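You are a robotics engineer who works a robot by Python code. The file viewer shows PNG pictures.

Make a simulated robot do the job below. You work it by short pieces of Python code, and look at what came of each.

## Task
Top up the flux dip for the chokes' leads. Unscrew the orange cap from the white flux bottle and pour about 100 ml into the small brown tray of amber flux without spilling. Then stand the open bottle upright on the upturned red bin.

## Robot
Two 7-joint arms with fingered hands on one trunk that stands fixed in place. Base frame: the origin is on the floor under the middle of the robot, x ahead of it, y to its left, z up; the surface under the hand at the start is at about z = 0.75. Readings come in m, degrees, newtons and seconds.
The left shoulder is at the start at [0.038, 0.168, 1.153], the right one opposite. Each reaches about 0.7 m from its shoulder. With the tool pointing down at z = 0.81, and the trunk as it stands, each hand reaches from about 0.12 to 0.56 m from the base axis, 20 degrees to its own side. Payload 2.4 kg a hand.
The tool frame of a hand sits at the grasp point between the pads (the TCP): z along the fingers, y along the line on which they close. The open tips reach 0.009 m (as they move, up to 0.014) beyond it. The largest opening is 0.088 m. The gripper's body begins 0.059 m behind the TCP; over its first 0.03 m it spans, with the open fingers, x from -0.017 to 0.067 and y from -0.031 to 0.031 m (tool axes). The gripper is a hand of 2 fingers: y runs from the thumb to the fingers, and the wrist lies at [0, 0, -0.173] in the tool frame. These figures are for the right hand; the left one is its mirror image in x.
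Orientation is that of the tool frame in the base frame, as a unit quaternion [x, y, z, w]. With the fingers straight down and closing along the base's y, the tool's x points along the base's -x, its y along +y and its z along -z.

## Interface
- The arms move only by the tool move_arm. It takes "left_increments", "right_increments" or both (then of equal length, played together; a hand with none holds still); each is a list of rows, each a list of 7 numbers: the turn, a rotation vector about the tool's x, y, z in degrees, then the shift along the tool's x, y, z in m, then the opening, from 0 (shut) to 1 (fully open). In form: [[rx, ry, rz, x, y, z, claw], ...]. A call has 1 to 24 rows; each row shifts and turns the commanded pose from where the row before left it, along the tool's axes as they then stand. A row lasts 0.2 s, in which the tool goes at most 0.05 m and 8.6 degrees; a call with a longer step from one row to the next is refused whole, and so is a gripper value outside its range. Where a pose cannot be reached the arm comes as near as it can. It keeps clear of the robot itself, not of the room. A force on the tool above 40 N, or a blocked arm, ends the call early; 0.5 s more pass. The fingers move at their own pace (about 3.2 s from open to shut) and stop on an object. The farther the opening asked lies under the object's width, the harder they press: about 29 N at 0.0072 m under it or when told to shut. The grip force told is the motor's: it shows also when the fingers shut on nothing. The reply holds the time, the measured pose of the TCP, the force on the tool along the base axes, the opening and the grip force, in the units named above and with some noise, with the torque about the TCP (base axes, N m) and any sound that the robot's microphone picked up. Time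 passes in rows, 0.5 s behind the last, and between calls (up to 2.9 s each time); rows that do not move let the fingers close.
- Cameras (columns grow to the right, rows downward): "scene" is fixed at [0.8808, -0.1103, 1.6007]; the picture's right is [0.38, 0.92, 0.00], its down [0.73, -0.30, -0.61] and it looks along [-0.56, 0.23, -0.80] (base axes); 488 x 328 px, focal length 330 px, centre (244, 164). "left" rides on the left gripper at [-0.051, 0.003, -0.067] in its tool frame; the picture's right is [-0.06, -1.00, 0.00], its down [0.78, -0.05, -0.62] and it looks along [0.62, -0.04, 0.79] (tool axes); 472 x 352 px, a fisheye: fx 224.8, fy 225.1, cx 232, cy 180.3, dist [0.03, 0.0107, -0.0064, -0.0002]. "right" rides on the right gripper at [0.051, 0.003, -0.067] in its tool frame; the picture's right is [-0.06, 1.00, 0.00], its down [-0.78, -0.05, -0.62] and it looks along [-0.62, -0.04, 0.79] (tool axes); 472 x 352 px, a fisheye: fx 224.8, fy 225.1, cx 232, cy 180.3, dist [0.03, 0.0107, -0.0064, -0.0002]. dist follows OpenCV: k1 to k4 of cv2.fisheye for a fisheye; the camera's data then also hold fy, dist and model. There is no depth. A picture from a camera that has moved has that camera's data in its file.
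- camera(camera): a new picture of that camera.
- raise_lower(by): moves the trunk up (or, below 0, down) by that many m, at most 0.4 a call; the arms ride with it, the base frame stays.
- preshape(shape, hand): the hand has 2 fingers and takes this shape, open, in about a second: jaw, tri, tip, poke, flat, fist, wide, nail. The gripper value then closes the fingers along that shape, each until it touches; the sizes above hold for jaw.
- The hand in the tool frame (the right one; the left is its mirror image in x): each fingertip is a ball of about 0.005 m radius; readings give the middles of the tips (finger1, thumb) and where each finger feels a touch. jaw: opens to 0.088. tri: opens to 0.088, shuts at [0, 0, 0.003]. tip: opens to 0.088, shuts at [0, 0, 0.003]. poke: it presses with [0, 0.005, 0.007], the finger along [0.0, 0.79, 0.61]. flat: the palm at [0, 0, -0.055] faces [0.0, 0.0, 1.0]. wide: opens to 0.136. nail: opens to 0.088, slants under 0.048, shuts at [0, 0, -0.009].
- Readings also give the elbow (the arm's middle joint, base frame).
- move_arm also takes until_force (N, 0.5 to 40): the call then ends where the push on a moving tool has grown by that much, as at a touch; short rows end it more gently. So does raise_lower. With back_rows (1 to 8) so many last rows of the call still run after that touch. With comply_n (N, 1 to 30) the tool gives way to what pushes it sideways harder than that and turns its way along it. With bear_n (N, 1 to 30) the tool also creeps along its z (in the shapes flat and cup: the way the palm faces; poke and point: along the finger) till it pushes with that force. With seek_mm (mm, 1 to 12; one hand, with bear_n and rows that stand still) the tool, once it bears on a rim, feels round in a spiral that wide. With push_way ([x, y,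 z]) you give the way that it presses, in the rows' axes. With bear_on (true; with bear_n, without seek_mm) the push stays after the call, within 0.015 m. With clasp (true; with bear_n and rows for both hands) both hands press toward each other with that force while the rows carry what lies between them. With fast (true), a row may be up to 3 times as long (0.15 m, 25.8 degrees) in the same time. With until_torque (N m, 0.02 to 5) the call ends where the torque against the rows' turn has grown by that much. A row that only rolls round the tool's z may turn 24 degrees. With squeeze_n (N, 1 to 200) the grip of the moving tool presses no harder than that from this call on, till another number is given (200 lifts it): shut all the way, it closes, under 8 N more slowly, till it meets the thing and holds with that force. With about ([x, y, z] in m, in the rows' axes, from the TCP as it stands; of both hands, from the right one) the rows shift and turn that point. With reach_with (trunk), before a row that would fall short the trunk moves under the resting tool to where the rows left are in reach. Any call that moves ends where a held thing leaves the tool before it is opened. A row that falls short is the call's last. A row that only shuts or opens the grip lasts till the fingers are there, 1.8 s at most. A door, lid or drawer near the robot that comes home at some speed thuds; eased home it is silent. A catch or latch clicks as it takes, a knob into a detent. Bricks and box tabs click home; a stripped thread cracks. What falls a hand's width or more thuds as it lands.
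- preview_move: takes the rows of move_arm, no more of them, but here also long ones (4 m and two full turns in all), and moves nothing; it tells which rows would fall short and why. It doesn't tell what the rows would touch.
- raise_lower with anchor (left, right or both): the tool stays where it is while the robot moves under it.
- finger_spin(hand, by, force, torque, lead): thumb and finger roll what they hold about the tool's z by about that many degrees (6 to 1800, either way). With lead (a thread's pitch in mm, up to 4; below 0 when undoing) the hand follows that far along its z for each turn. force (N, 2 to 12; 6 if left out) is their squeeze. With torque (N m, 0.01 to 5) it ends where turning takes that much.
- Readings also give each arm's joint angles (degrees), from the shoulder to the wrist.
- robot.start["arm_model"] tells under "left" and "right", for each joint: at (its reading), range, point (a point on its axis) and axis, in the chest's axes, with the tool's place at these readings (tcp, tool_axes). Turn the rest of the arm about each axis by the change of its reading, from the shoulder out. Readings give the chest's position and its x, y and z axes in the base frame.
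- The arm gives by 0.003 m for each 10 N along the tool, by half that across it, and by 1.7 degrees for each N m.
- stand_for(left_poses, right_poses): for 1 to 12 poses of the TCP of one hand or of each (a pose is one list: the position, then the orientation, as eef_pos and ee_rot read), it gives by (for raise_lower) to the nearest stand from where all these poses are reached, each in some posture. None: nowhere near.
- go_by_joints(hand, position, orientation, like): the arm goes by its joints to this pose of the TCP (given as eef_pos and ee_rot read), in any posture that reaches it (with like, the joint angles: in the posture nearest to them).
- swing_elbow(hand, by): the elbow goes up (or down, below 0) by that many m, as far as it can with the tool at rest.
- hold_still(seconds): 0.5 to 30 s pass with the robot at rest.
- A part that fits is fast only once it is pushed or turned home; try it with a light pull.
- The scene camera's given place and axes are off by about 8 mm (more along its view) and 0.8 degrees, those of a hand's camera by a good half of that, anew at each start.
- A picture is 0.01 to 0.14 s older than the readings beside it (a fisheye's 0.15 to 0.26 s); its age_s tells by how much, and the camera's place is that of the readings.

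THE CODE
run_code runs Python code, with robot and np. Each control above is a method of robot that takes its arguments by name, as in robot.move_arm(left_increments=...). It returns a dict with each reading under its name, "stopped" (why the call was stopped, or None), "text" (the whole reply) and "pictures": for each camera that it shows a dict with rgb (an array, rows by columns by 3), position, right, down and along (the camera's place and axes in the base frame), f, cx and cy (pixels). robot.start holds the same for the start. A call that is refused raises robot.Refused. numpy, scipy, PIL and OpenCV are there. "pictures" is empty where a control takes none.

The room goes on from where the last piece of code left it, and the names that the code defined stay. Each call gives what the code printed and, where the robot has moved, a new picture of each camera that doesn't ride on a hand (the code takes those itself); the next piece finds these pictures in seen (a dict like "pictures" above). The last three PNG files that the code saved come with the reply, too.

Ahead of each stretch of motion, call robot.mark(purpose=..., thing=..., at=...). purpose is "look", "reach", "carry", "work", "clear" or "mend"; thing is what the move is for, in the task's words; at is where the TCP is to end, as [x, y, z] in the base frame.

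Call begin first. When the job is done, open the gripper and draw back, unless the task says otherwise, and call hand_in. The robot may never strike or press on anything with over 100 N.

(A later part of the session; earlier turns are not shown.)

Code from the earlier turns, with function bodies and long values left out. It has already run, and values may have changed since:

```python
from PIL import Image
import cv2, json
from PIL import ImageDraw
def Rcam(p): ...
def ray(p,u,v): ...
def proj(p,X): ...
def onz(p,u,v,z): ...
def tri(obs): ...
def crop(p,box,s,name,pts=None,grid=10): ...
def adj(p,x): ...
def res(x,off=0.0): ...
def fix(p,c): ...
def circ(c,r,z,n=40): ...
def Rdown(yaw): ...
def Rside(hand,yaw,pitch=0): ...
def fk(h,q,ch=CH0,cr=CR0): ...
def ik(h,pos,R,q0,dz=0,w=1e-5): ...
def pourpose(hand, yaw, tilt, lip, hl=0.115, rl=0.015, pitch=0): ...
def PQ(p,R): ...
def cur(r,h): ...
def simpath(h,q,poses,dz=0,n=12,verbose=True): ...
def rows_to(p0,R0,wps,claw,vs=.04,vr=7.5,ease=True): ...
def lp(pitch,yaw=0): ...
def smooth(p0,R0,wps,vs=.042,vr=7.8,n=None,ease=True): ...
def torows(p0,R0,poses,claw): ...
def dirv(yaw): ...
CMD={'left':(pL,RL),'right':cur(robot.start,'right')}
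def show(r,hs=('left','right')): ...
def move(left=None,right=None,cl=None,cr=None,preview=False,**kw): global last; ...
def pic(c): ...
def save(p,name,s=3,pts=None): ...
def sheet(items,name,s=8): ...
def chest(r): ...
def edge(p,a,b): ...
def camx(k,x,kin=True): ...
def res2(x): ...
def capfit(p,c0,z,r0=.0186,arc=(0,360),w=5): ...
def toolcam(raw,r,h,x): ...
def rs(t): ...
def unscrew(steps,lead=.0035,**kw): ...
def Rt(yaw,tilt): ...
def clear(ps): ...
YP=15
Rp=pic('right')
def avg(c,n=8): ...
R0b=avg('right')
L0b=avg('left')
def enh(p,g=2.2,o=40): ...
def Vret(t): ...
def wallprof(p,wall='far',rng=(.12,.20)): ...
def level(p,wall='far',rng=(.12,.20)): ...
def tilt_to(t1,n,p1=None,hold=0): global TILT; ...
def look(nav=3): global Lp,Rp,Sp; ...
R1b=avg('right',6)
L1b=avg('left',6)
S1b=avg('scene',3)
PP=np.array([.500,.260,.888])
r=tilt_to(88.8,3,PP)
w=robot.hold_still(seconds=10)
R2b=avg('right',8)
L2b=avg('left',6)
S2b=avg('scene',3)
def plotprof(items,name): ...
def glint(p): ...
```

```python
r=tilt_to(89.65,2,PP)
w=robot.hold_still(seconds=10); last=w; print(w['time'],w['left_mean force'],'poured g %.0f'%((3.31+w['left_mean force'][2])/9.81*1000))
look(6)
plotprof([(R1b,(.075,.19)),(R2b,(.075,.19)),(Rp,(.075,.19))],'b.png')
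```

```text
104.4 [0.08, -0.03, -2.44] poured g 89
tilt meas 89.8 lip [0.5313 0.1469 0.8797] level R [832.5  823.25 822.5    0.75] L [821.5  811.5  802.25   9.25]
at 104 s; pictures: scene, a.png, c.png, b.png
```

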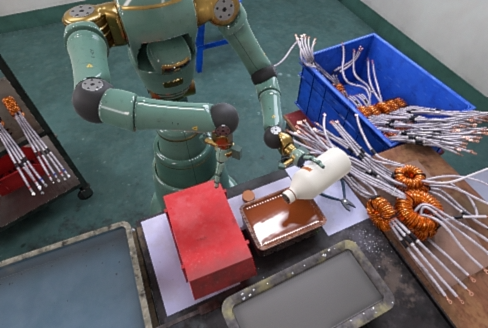

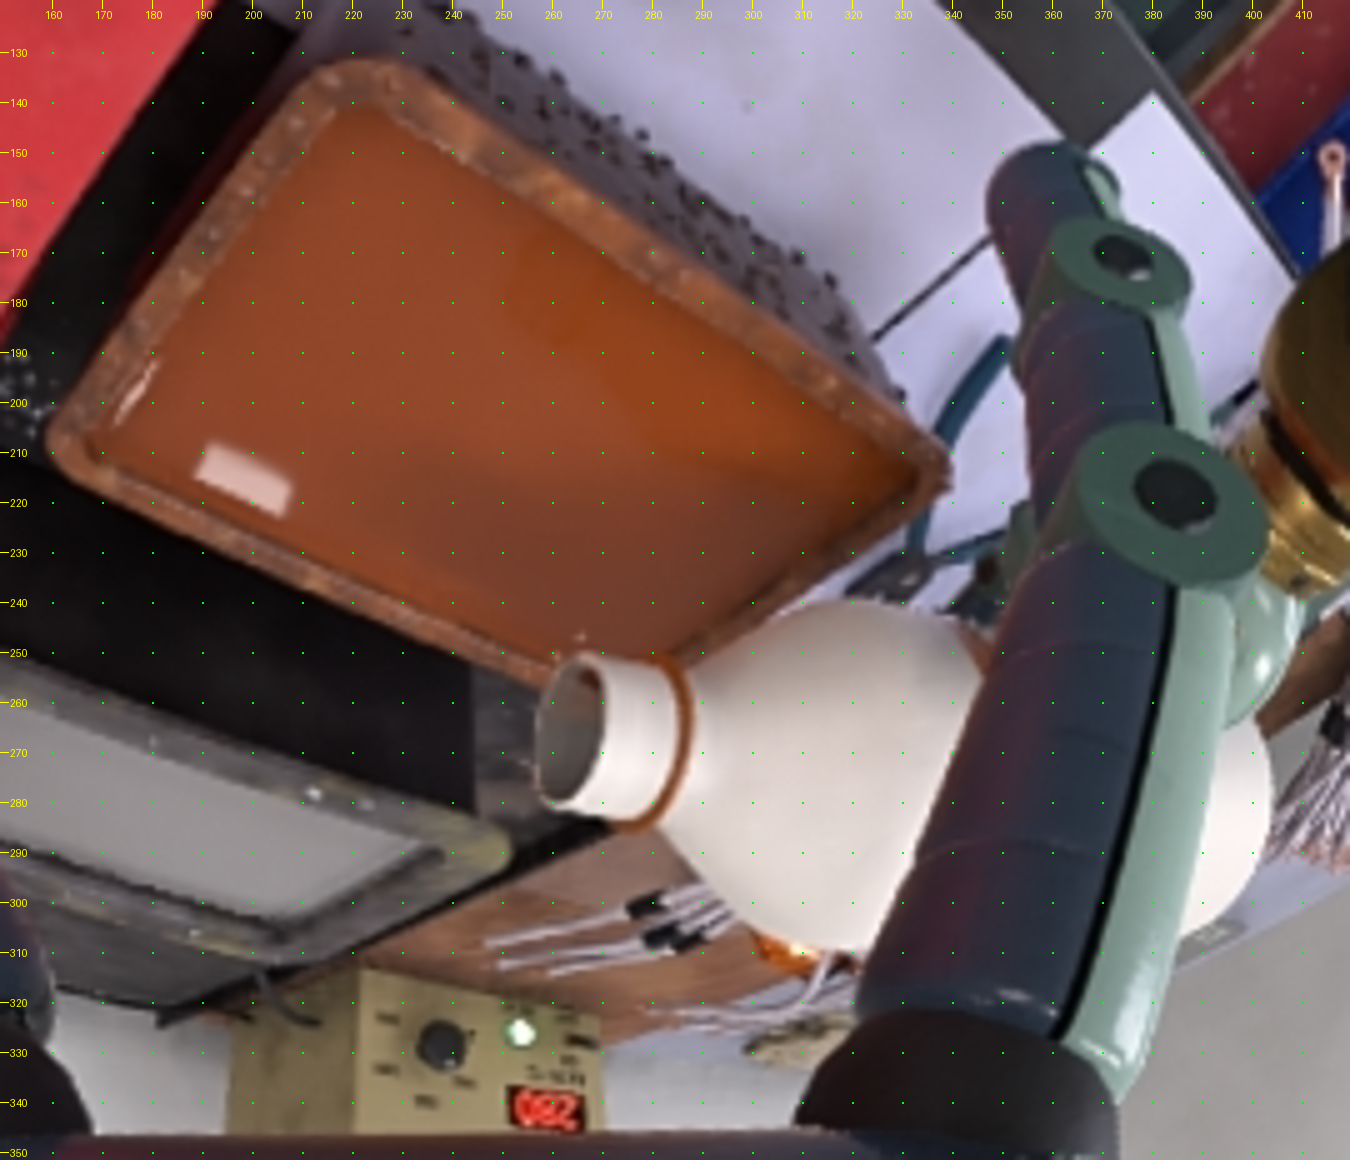

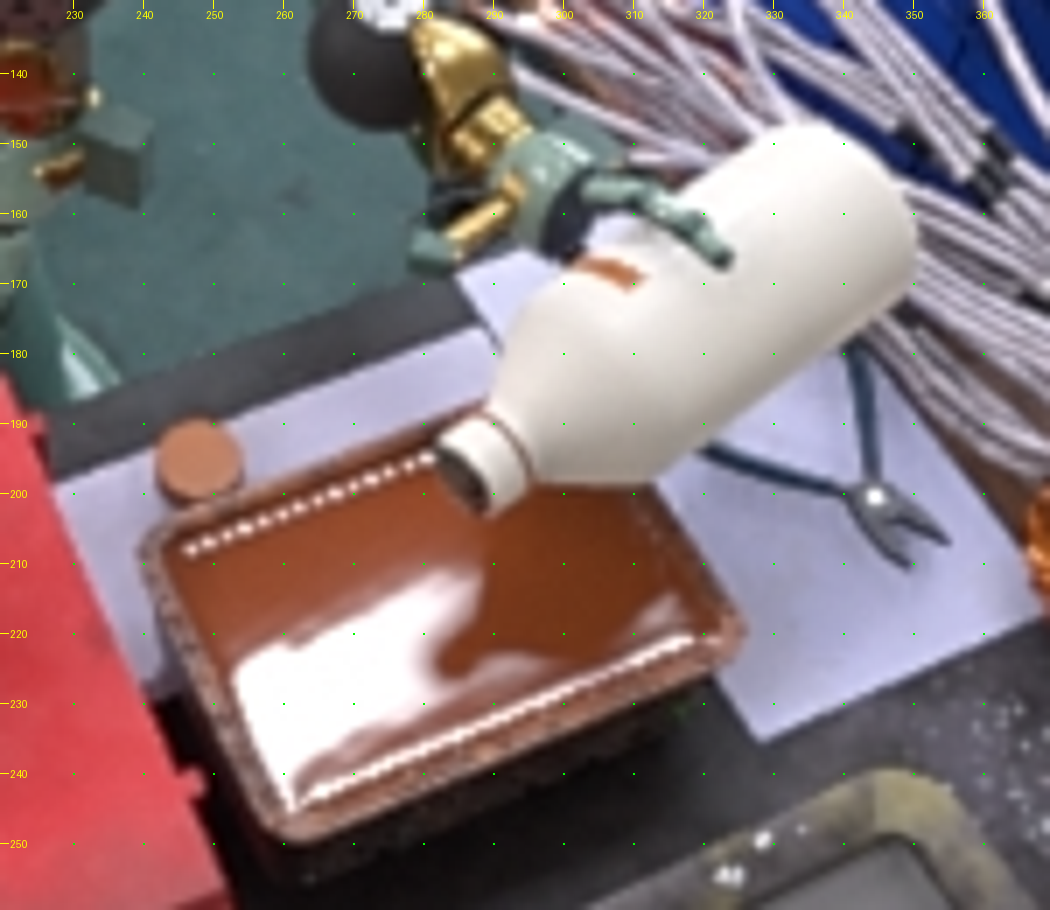

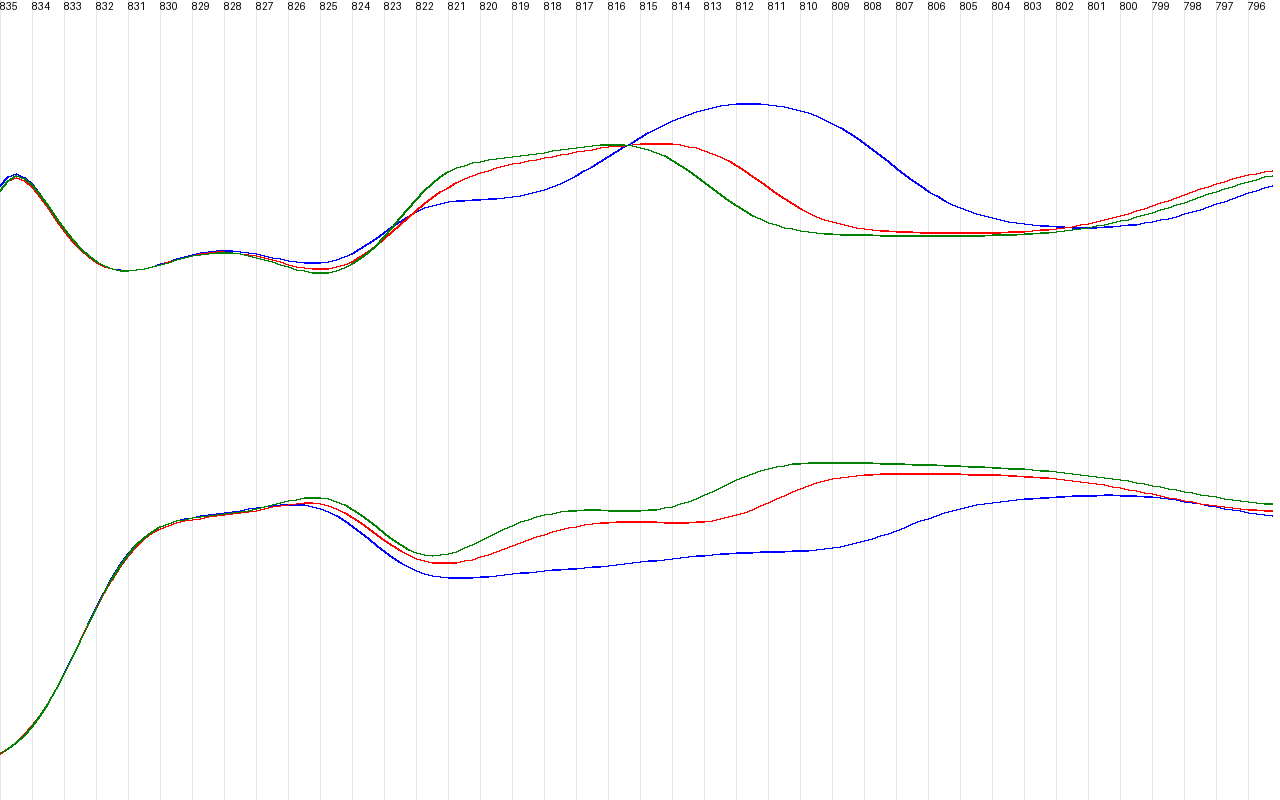

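```python
w=robot.hold_still(seconds=15); last=w; print(w['time'],w['left_mean force'],w['right_mean force'],'poured g %.0f'%((3.31+w['left_mean force'][2])/9.81*1000))
R3b=avg('right',8); L3b=avg('left',6); S3b=avg('scene',3)
plotprof([(R1b,(.075,.19)),(R2b,(.075,.19)),(R3b,(.075,.19))],'a.png')
def unwarp(p,wall):
    zs=np.arange(.836,.796,-.0002); ts=np.arange(0,.2,.0002) ; T,Z=np.meshgrid(ts,zs)
    X=np.c_[.5925-.012*T.ravel(),.05+T.ravel(),Z.ravel()] if wall=='far' else np.c_[.44+T.ravel(),np.full(T.size,.237),Z.ravel()]
    uv=proj(p,X).reshape(*T.shape,2).astype(np.float32)
    return cv2.remap(enh(p,2.0,30)['rgb'],uv[...,0],uv[...,1],cv2.INTER_CUBIC)
Image.fromarray(np.vstack([unwarp(p,'far') for p in(L0b,R1b,R2b,R3b)])).save('b.png')
sheet([(enh(p,1.5,20),(236,190,290,252)) for p in(S1b,S2b,S3b)],'c.png',9)
```

```text
119.4 [-0.03, 0.02, -2.45] [0.01, 0.02, 0.04] poured g 88
at 119 s; pictures: scene, a.png, b.png, c.png
```

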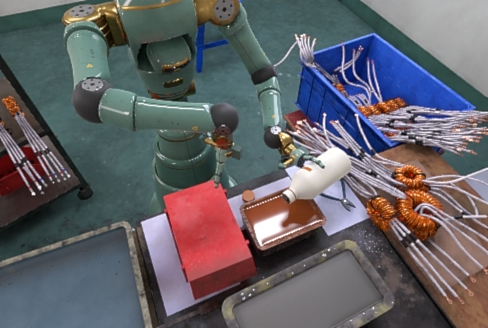

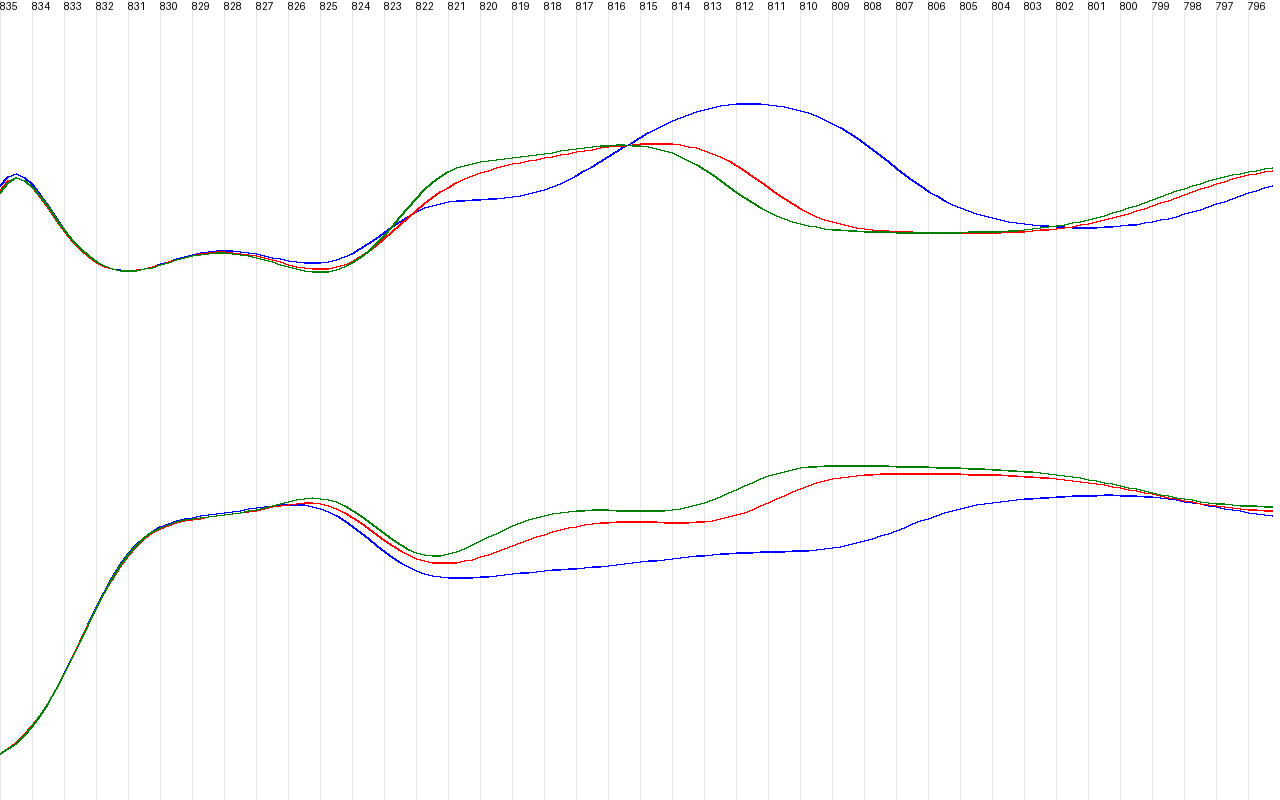

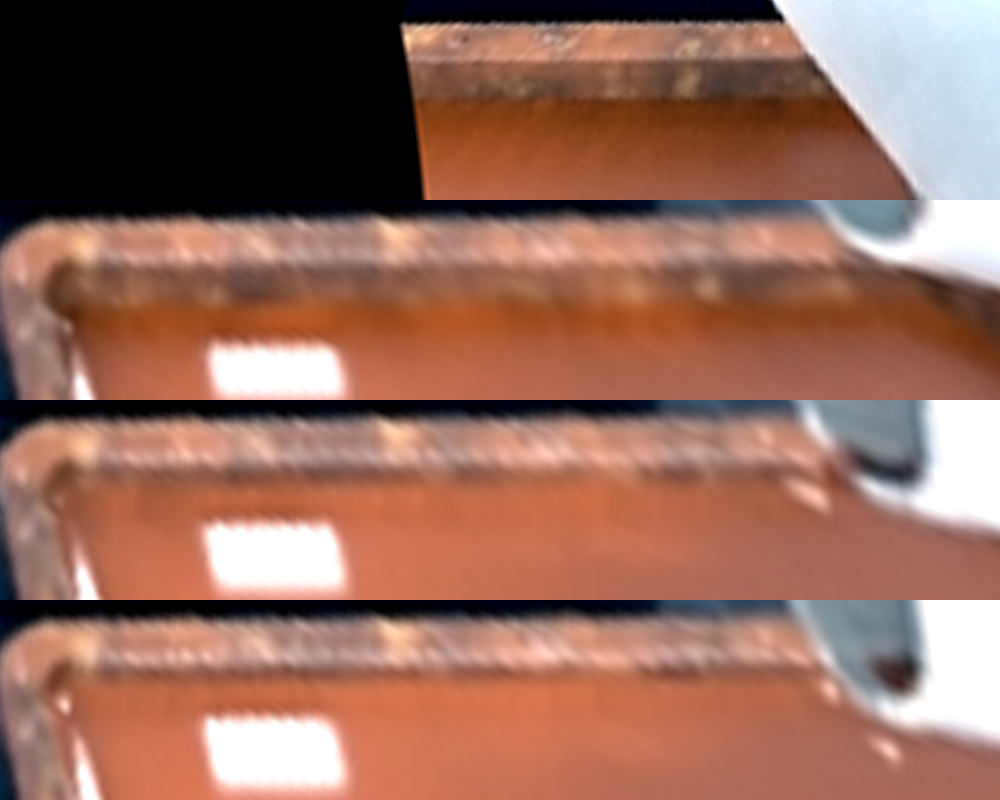

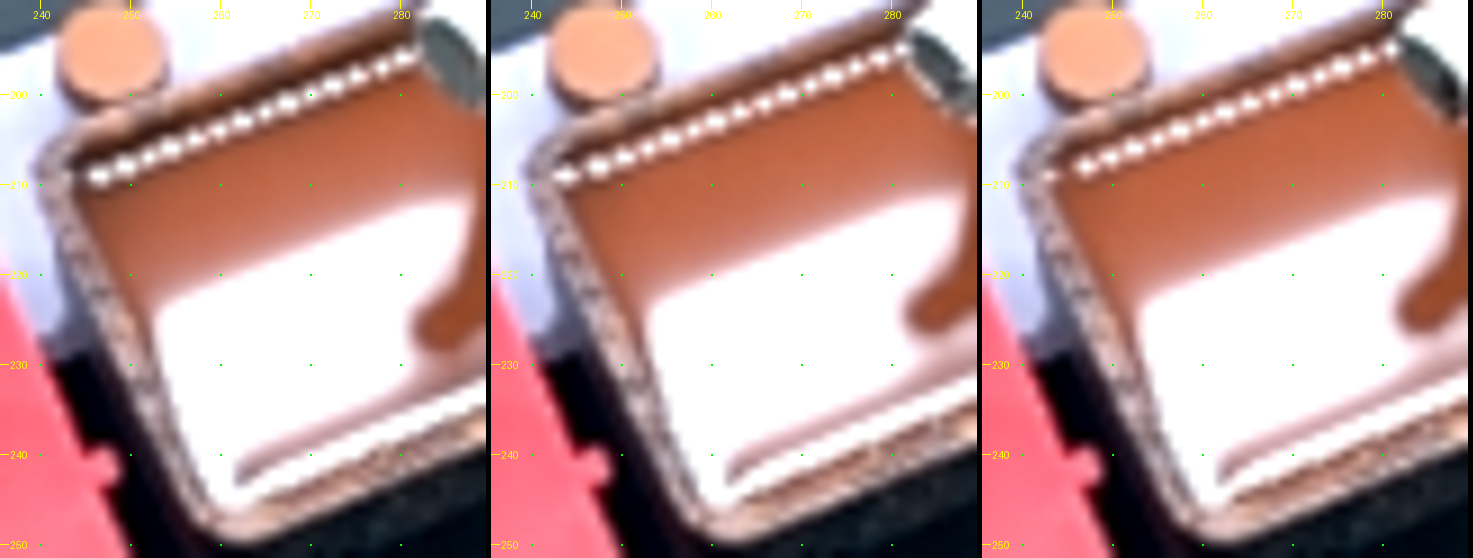

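```python
n=13
lw=smooth(*CMD['left'],[([.5,.259,.895],Rt(YP,78)),([.497,.247,.922],Rt(13,40))],vs=.012,vr=4,n=n)
rw=smooth(*CMD['right'],[([.40,-.05,1.0],Rdown(28)),([.33,-.30,1.06],Rdown(0))],n=n)
BIN=np.array([.48,-.057]); YB=-32
lw2=smooth(*lw[-1],[([.492,.205,.957],Rt(6,14)),([.487,.13,.975],Rt(-5,0)),([.483,.03,.978],Rt(-20,0)),([*BIN,.966],Rt(YB,0))],vs=.02,vr=5,n=22)
clear(lw[::2]+lw2[:10:2])
pv=move(left=lw,right=rw,preview=True); print(pv)
pv2=move(left=lw[::2]+lw2[1::2]+[(np.r_[BIN,.935],Rt(YB,0))],right=rw[::2]+[rw[-1]]*12,preview=True); print(pv2)
if 'every row' in pv and 'every row' in pv2:
    robot.mark(purpose='work',thing='white flux bottle',at=[.497,.247,.922])
    r=move(left=lw,right=rw); show(r)
    Lp=avg('left',6); Sp=pic('scene'); save(Lp,'a.png',2); crop(Sp,(200,120,380,270),6,'c.png')
    Image.fromarray(np.vstack([unwarp(p,'far') for p in(L0b,Lp)])).save('b.png')
```

```text
[0.5   0.26  0.889] rim 0.009 wires 0.057 lip [0.531 0.145 0.882]
[0.5   0.259 0.894] rim 0.013 wires 0.061 lip [0.531 0.144 0.904]
[0.5   0.258 0.9  ] rim 0.019 wires 0.068 lip [0.529 0.145 0.927]
[0.499 0.256 0.905] rim 0.026 wires 0.074 lip [0.527 0.148 0.949]
[0.499 0.253 0.911] rim 0.035 wires 0.080 lip [0.524 0.152 0.97 ]
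[0.498 0.25  0.917] rim 0.035 wires 0.084 lip [0.52  0.158 0.991]
[0.497 0.247 0.922] rim 0.030 wires 0.085 lip [0.516 0.164 1.005]
[0.497 0.246 0.925] rim 0.028 wires 0.087 lip [0.515 0.166 1.012]
[0.495 0.237 0.938] rim 0.028 wires 0.098 lip [0.508 0.169 1.036]
[0.493 0.22  0.949] rim 0.043 wires 0.118 lip [0.501 0.168 1.056]
[0.492 0.2   0.959] rim 0.053 wires 0.143 lip [0.495 0.162 1.073]
[0.489 0.166 0.969] rim 0.064 wires 0.180 lip [0.49  0.142 1.086]
every row is in reach
left fingertips at the last pose, as now bent (base frame): [[0.492, 0.281, 0.951], [0.506, 0.22, 0.899]]
right fingertips at the last pose, as now bent (base frame): [[0.331, -0.253, 1.057], [0.331, -0.352, 1.057]]
every row is in reach
left fingertips at the last pose, as now bent (base frame): [[0.505, -0.021, 0.936], [0.462, -0.09, 0.936]]
right fingertips at the last pose, as now bent (base frame): [[0.331, -0.253, 1.057], [0.331, -0.352, 1.057]]
t 123.2 stopped: None
  left [0.4964, 0.2488, 0.924] [0.166, 0.689, 0.317, 0.631] F [-0.1, 0.3, -2.5] T [-0.06, -0.06, 0.02] w 0.0672 g 29.4 
     q [7.8, 21.7, -10.8, 102.2, -47.6, -29.7, 117.1] el [0.0793, 0.2636, 0.9006]
  right [0.3289, -0.2994, 1.0605] [0.0, 1.0, 0.001, -0.001] F [0.6, -0.9, -0.7] T [-0.02, 0.01, -0.01] w 0.0875 g 0.1 
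     q [112.3, 77.9, -92.7, 114.8, 99.9, -101.9, -52.2] el [0.1171, -0.4276, 1.178]
  > left_touch : [[0.0, 0.0409, 0.0026], [0.0006, -0.0351, 0.0021]]
  > left joints allow a turn about the tool's z of : [360.0, -150.0]
  > right joints allow a turn about the tool's z of : [220.0, -120.0]
at 123 s; pictures: scene, a.png, c.png, b.png
```

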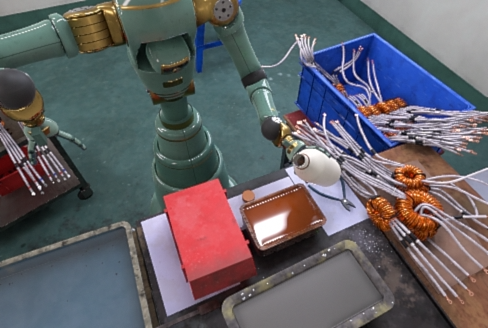

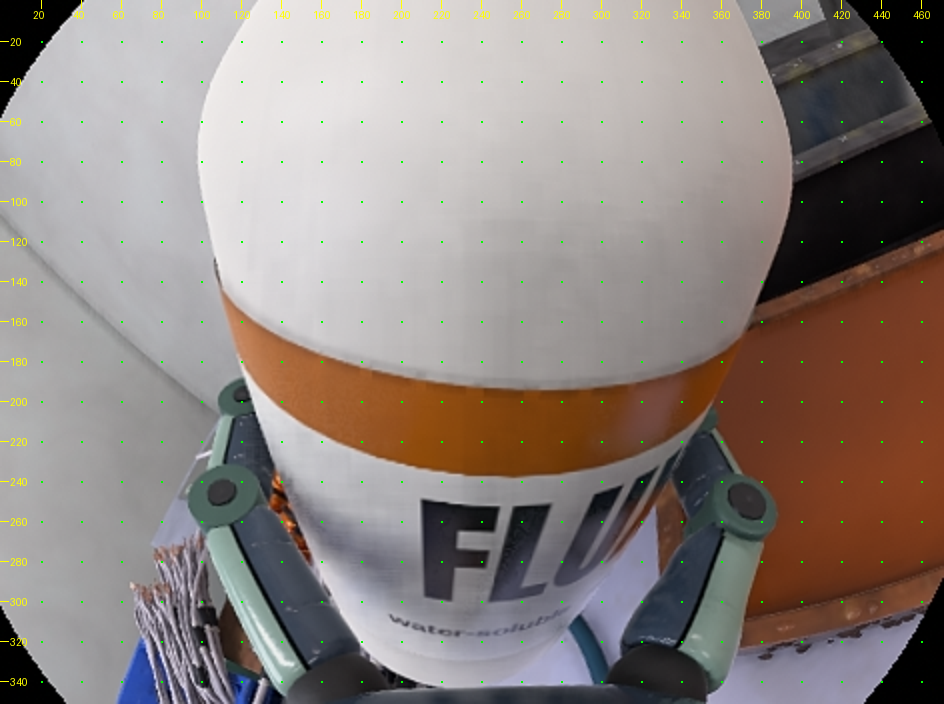

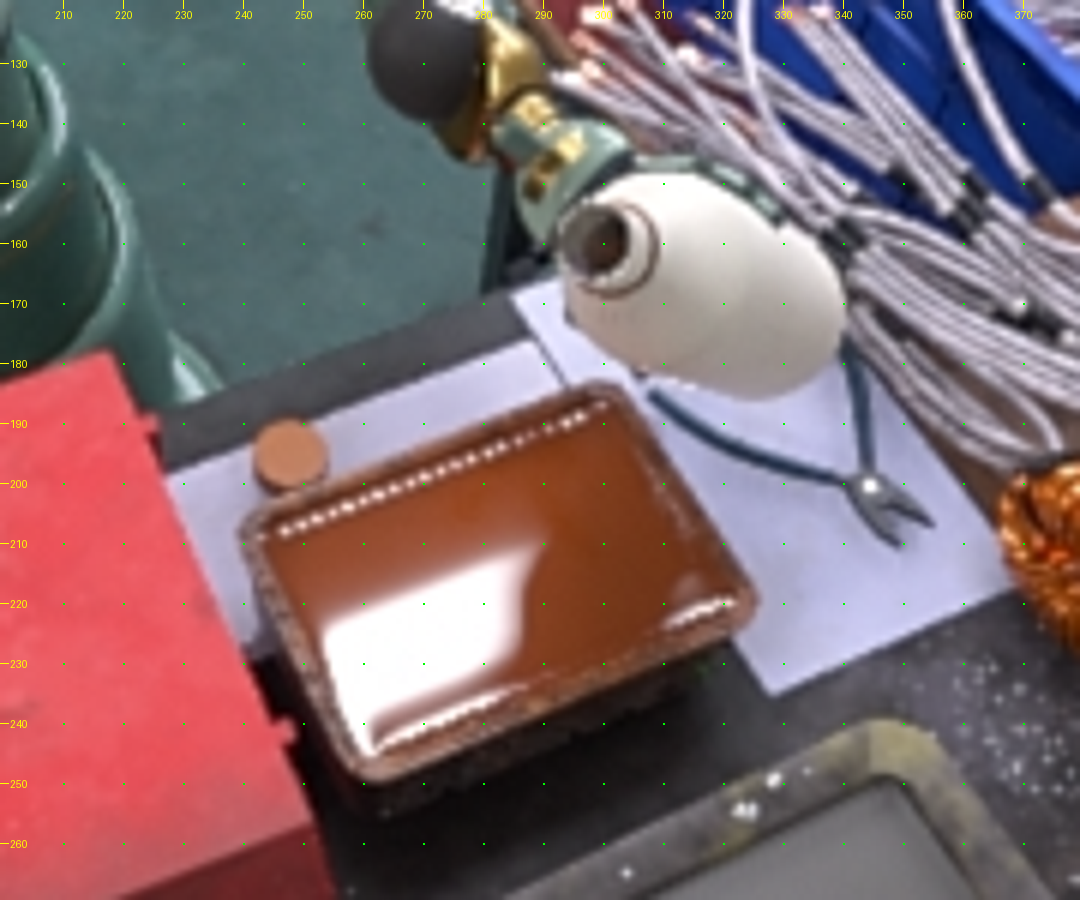

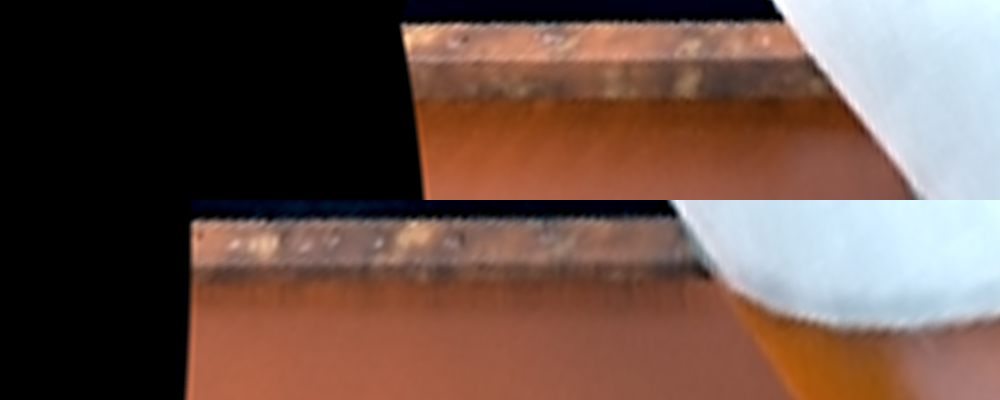

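```python
pv=move(left=lw2,preview=True); print(pv)
if 'every row' in pv:
    robot.mark(purpose='carry',thing='white flux bottle',at=[.48,-.057,.944])
    r=move(left=lw2); show(r,['left'])
    Lp=pic('left'); Sp=pic('scene'); Rp=pic('right')
    pl,Rl=cur(last,'left'); c=pl+Rl.apply([0,.003,-.001])
    pts=np.vstack([circ(c,.039,pl[2]-.082),circ(c,.0395,pl[2]+.053),circ(c,.016,pl[2]+.117)])
    save(Lp,'a.png',2); crop(Sp,(150,120,290,305),6,'c.png',proj(Sp,pts)); crop(Rp,(320,120,472,300),6,'b.png',proj(Rp,pts))
```

```text
every row is in reach
left fingertips at the last pose, as now bent (base frame): [[0.505, -0.021, 0.967], [0.462, -0.09, 0.967]]
t 128.0 stopped: None
  left [0.4797, -0.0555, 0.9649] [0.195, 0.682, -0.193, 0.678] F [-0.3, -0.3, -1.7] T [-0.01, -0.05, -0.03] w 0.0662 g 29.2 
     q [24.0, 10.8, -40.4, 102.0, -11.6, -23.3, 121.5] el [0.1507, 0.1996, 0.9074]
  > left_touch : [[-0.0003, 0.0433, 0.0019], [0.0001, -0.0345, 0.0013]]
  > left joints allow a turn about the tool's z of : [360.0, -100.0]
at 128 s; pictures: scene, a.png, c.png, b.png
```

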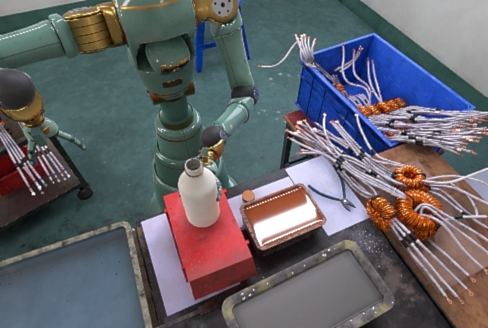

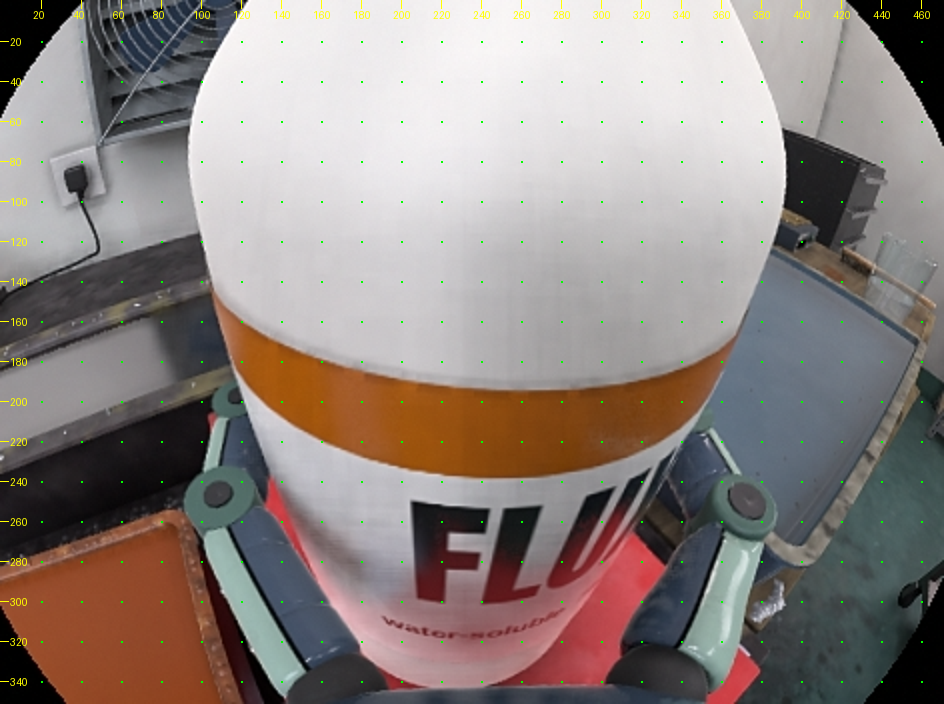

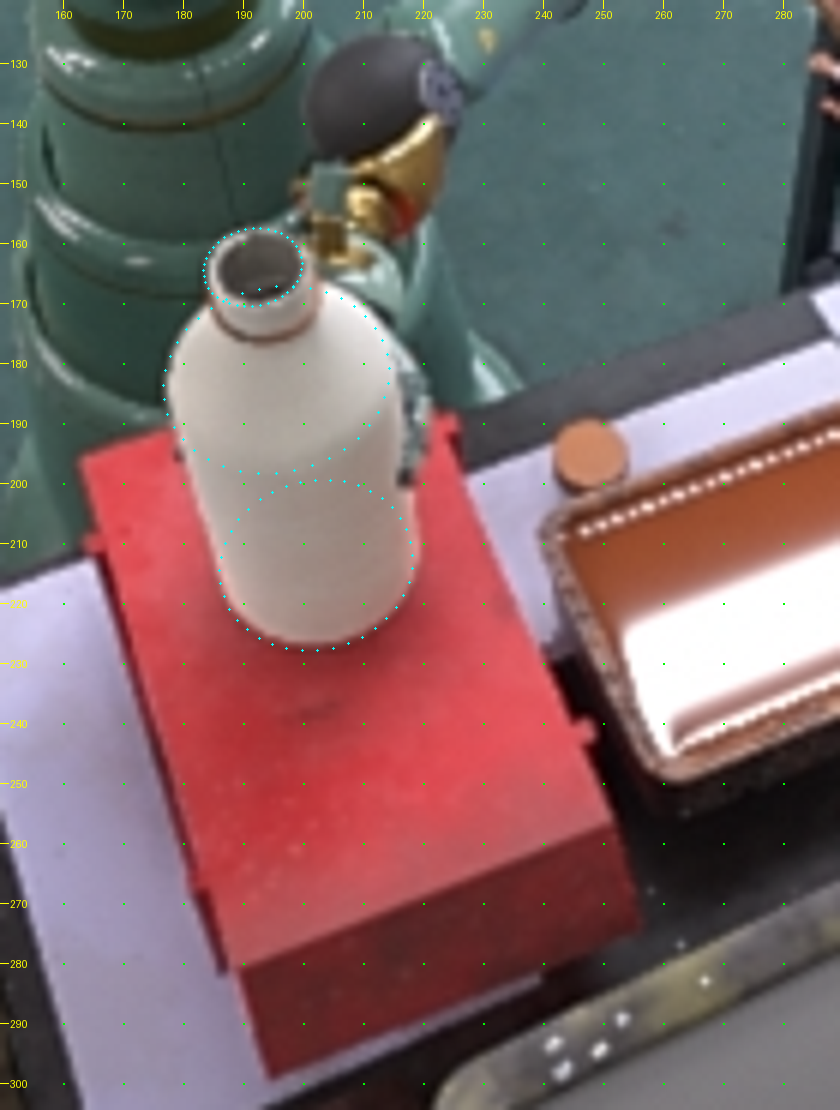

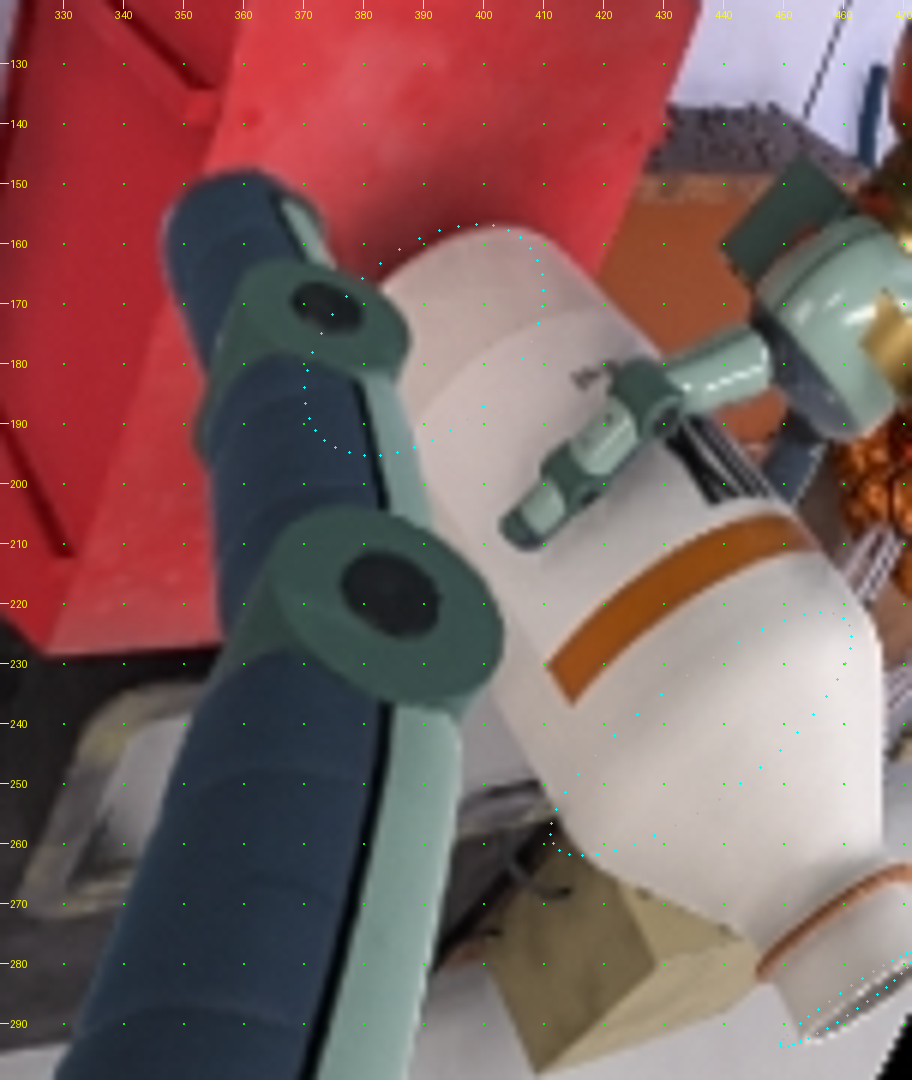

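```python
p0,R0=CMD['left']
zs=[.962,.957,.953,.951,.949,.9475,.946,.9445,.943,.9415,.94,.9385,.937]
r=move(left=[(np.r_[p0[:2],z],R0) for z in zs],until_force=3); show(r,['left'])
Lp=pic('left'); Sp=pic('scene'); Rp=pic('right')
save(Lp,'a.png',2); crop(Rp,(320,120,472,300),5,'b.png')
```

```text
t 130.6 stopped: stopped in row 11 (left hand): the force on the tool changed by as much as was asked; the commanded pose now lies on the row's line, as far along as the tool got
  left [0.4783, -0.0557, 0.9448] [0.196, 0.681, -0.194, 0.678] F [-0.2, -0.4, 0.8] T [-0.04, -0.01, 0.01] w 0.0658 g 28.9 
     q [21.8, 9.4, -39.2, 98.8, -13.3, -19.1, 120.8] el [0.1394, 0.1943, 0.899]
  > left_touch : [[-0.0002, 0.0426, 0.0023], [0.0, -0.0342, 0.0013]]
  > left joints allow a turn about the tool's z of : [360.0, -100.0]
  > stopped in row 11 (left hand) : the force on the tool changed by as much as was asked; the commanded pose now lies on the row's line, as far along as the tool got
at 131 s; pictures: scene, a.png, b.png
```

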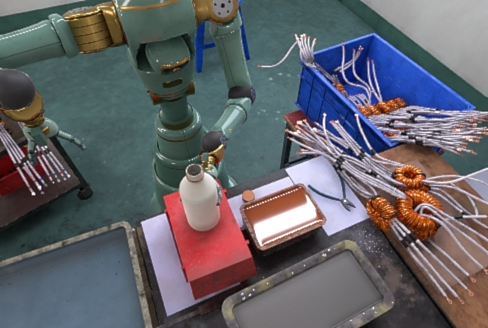

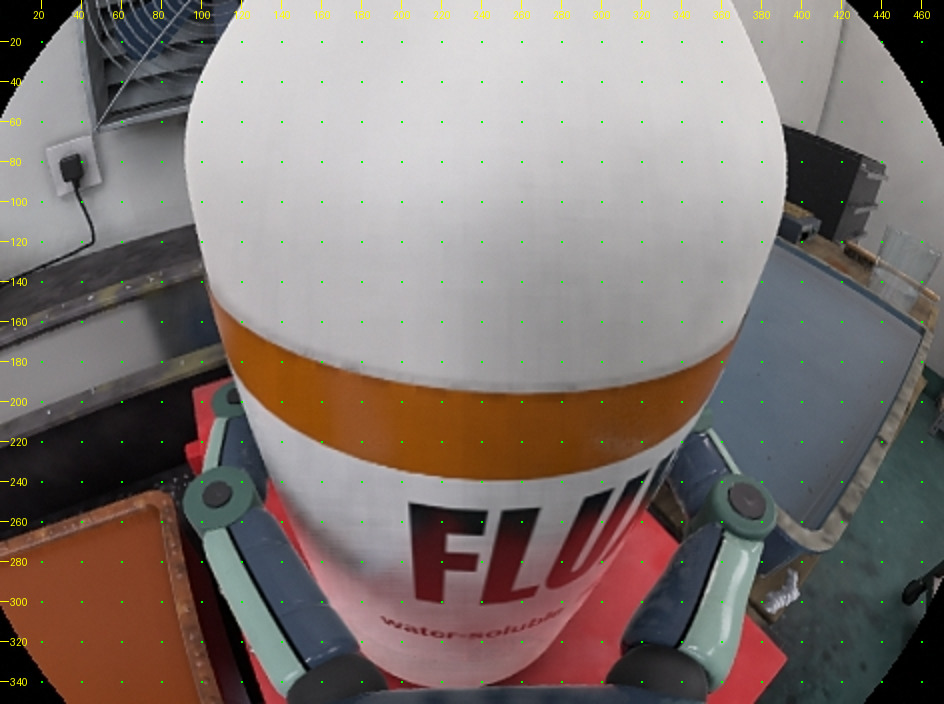

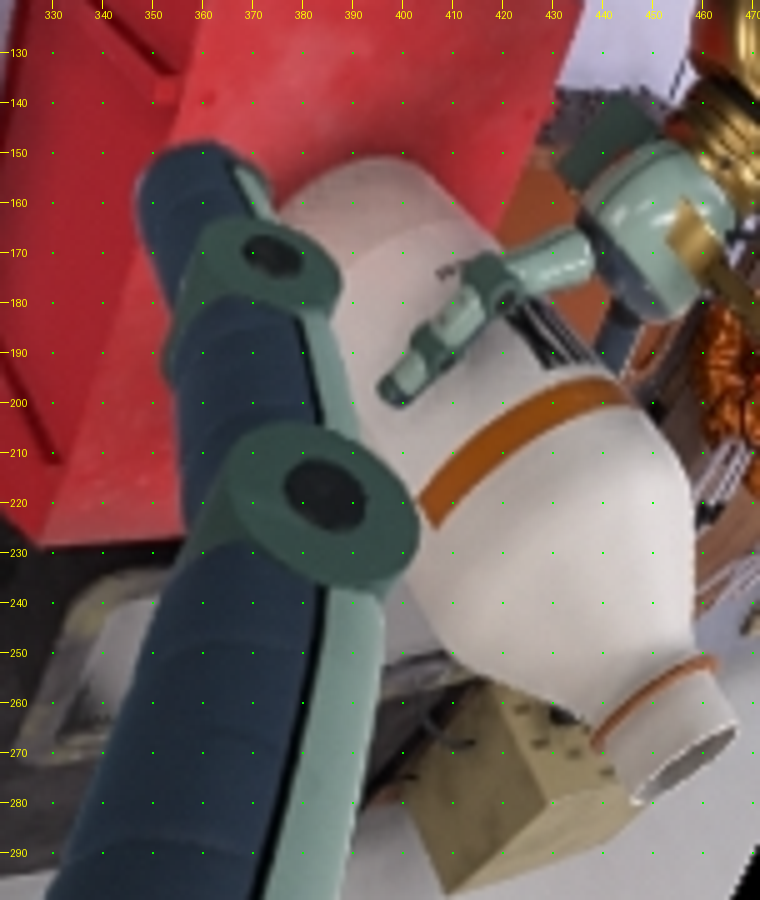

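```python
p0,R0=CMD['left']
end=np.array([.375,.09,.965])
ps=smooth(p0,R0,[(p0-.035*dirv(YB),Rt(YB,0)),(p0-.075*dirv(YB)+[0,0,.003],Rt(YB,0)),(end,Rside('left',-28,8))],vs=.022)
pv=move(left=ps,cl=.9,preview=True); print(pv)
if 'every row' in pv:
    robot.mark(purpose='clear',thing='white flux bottle',at=[float(x) for x in end])
    r=robot.move_arm(left_increments=[[0,0,0,0,0,0,.9]]); last=r; print(r['left_width'],r['stopped'])
    if r['left_width']>.105:
        r=move(left=ps,cl=.9); show(r)
    Lp=pic('left'); Sp=pic('scene'); Rp=pic('right')
    save(Lp,'a.png',2); save(Rp,'b.png',2); save(Sp,'c.png',3)
```

```text
every row is in reach
left fingertips at the last pose, as now bent (base frame): [[0.399, 0.128, 0.965], [0.362, 0.056, 0.965]]
0.1215 None
t 134.2 stopped: None
  left [0.3754, 0.0899, 0.966] [0.181, 0.732, -0.16, 0.638] F [0.7, -0.1, -0.2] T [0.0, -0.04, -0.02] w 0.1222 g 0.0 
     q [-2.3, 40.5, -24.1, 136.1, -2.2, -30.2, 125.5] el [0.0412, 0.3356, 0.9366]
  right [0.3287, -0.2994, 1.0605] [-0.001, 1.0, 0.001, -0.001] F [-0.3, -0.1, -0.2] T [-0.02, -0.01, -0.01] w 0.0875 g 0.1 
     q [112.2, 77.8, -92.8, 114.6, 99.9, -101.8, -52.3] el [0.1167, -0.4271, 1.1784]
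  > left joints allow a turn about the tool's z of : [360.0, -120.0]
at 134 s; pictures: scene, a.png, b.png, c.png
```

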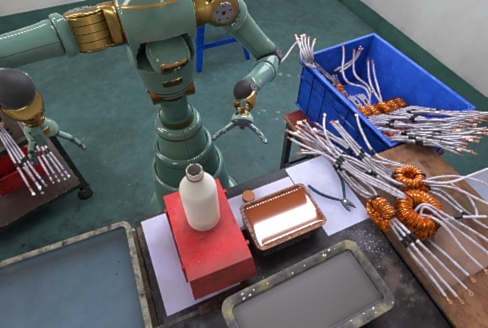

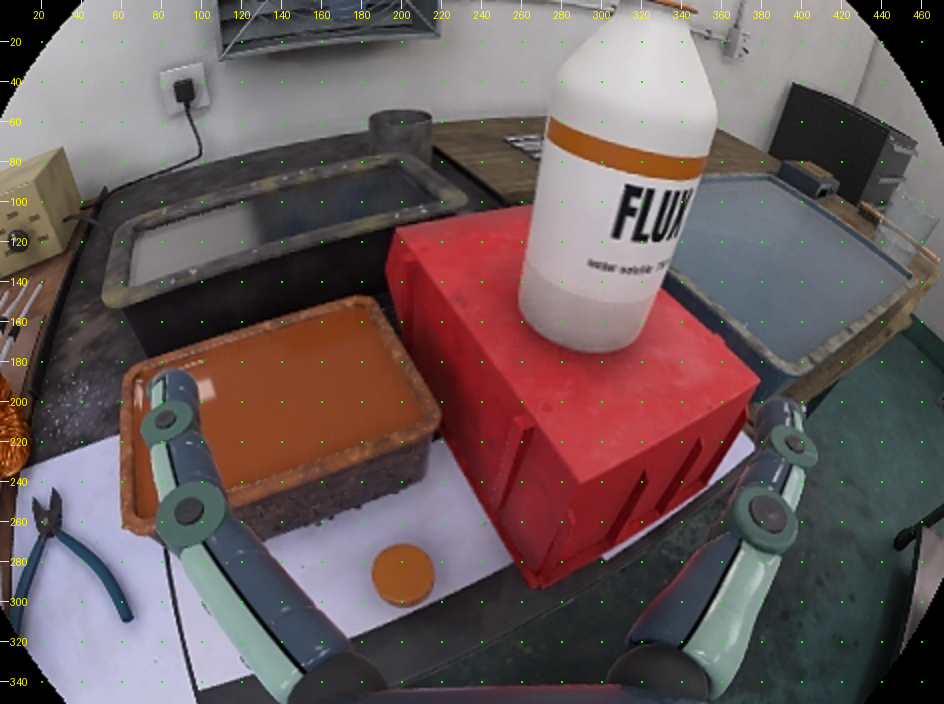

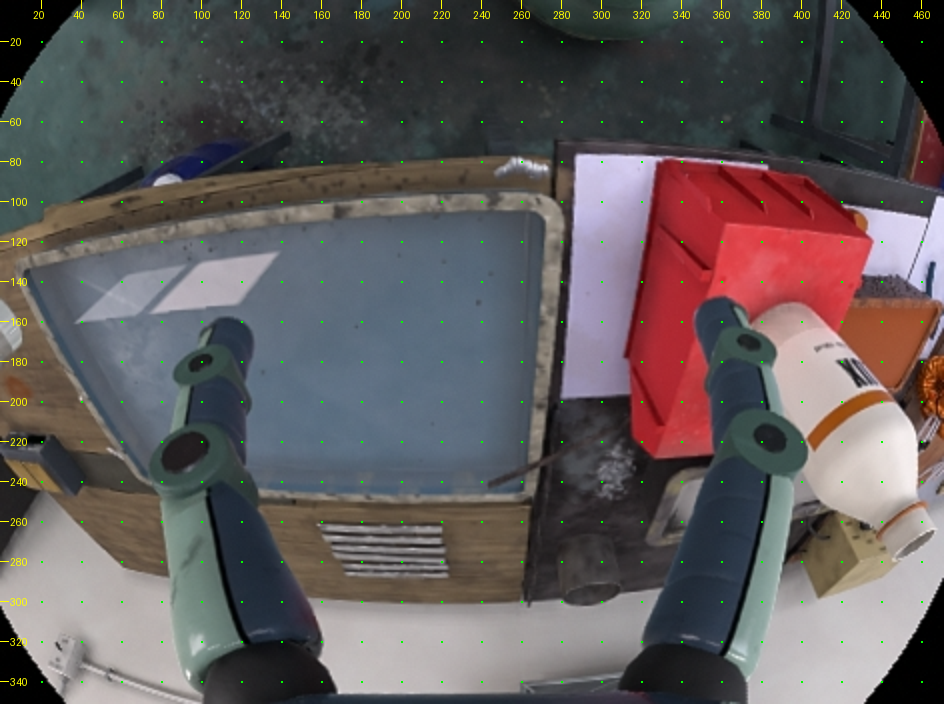

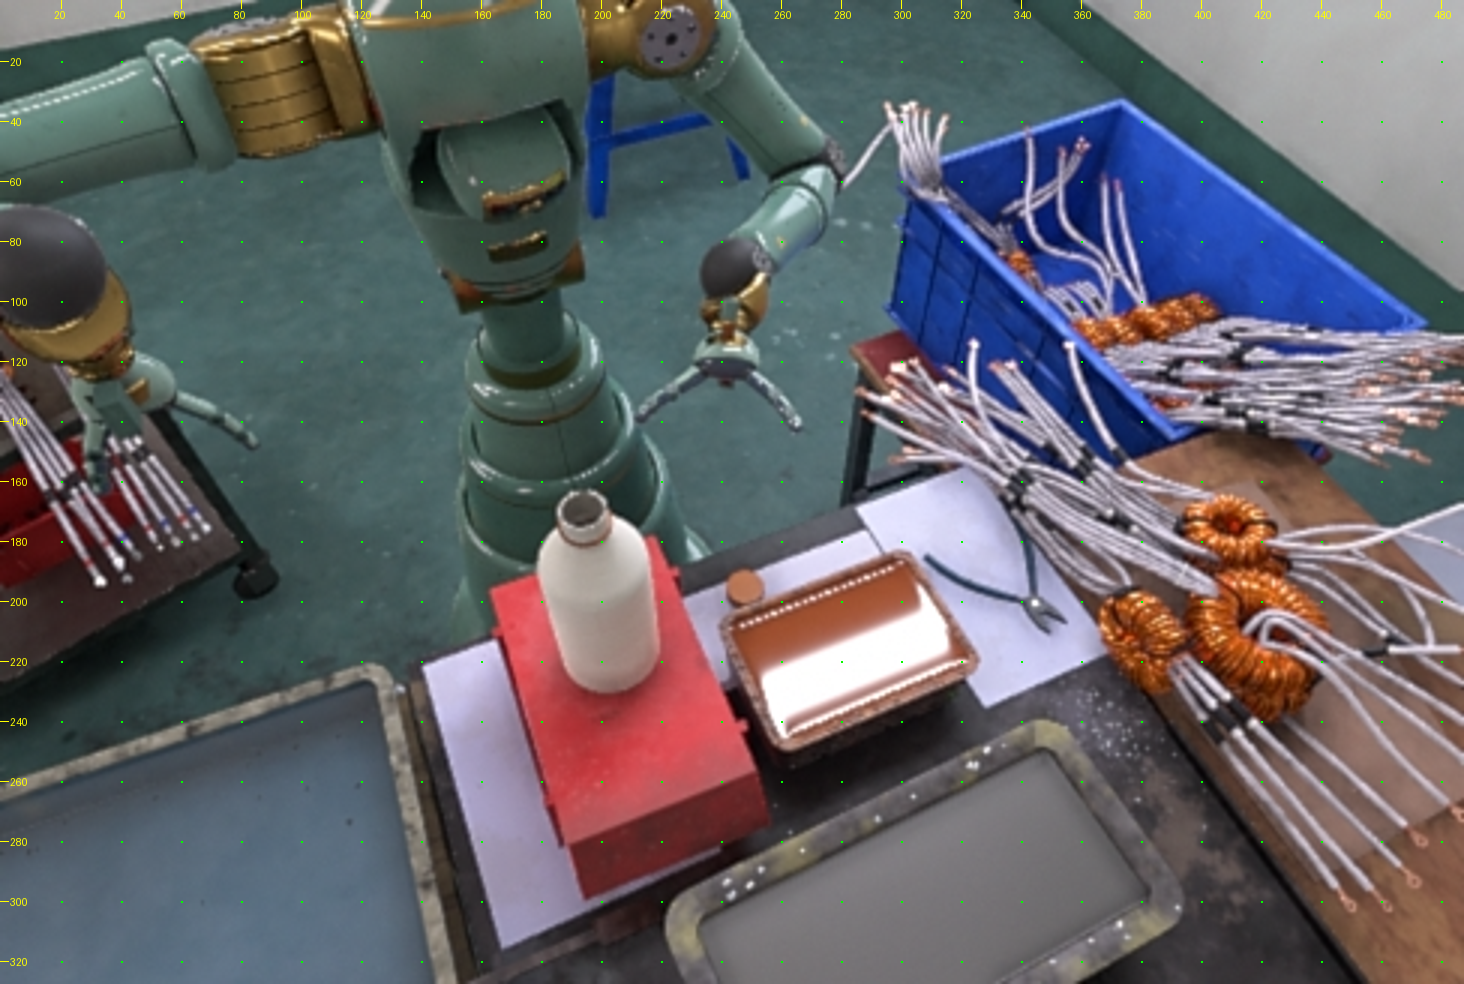

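Request:
hand_in()

```text
Handed in.
```

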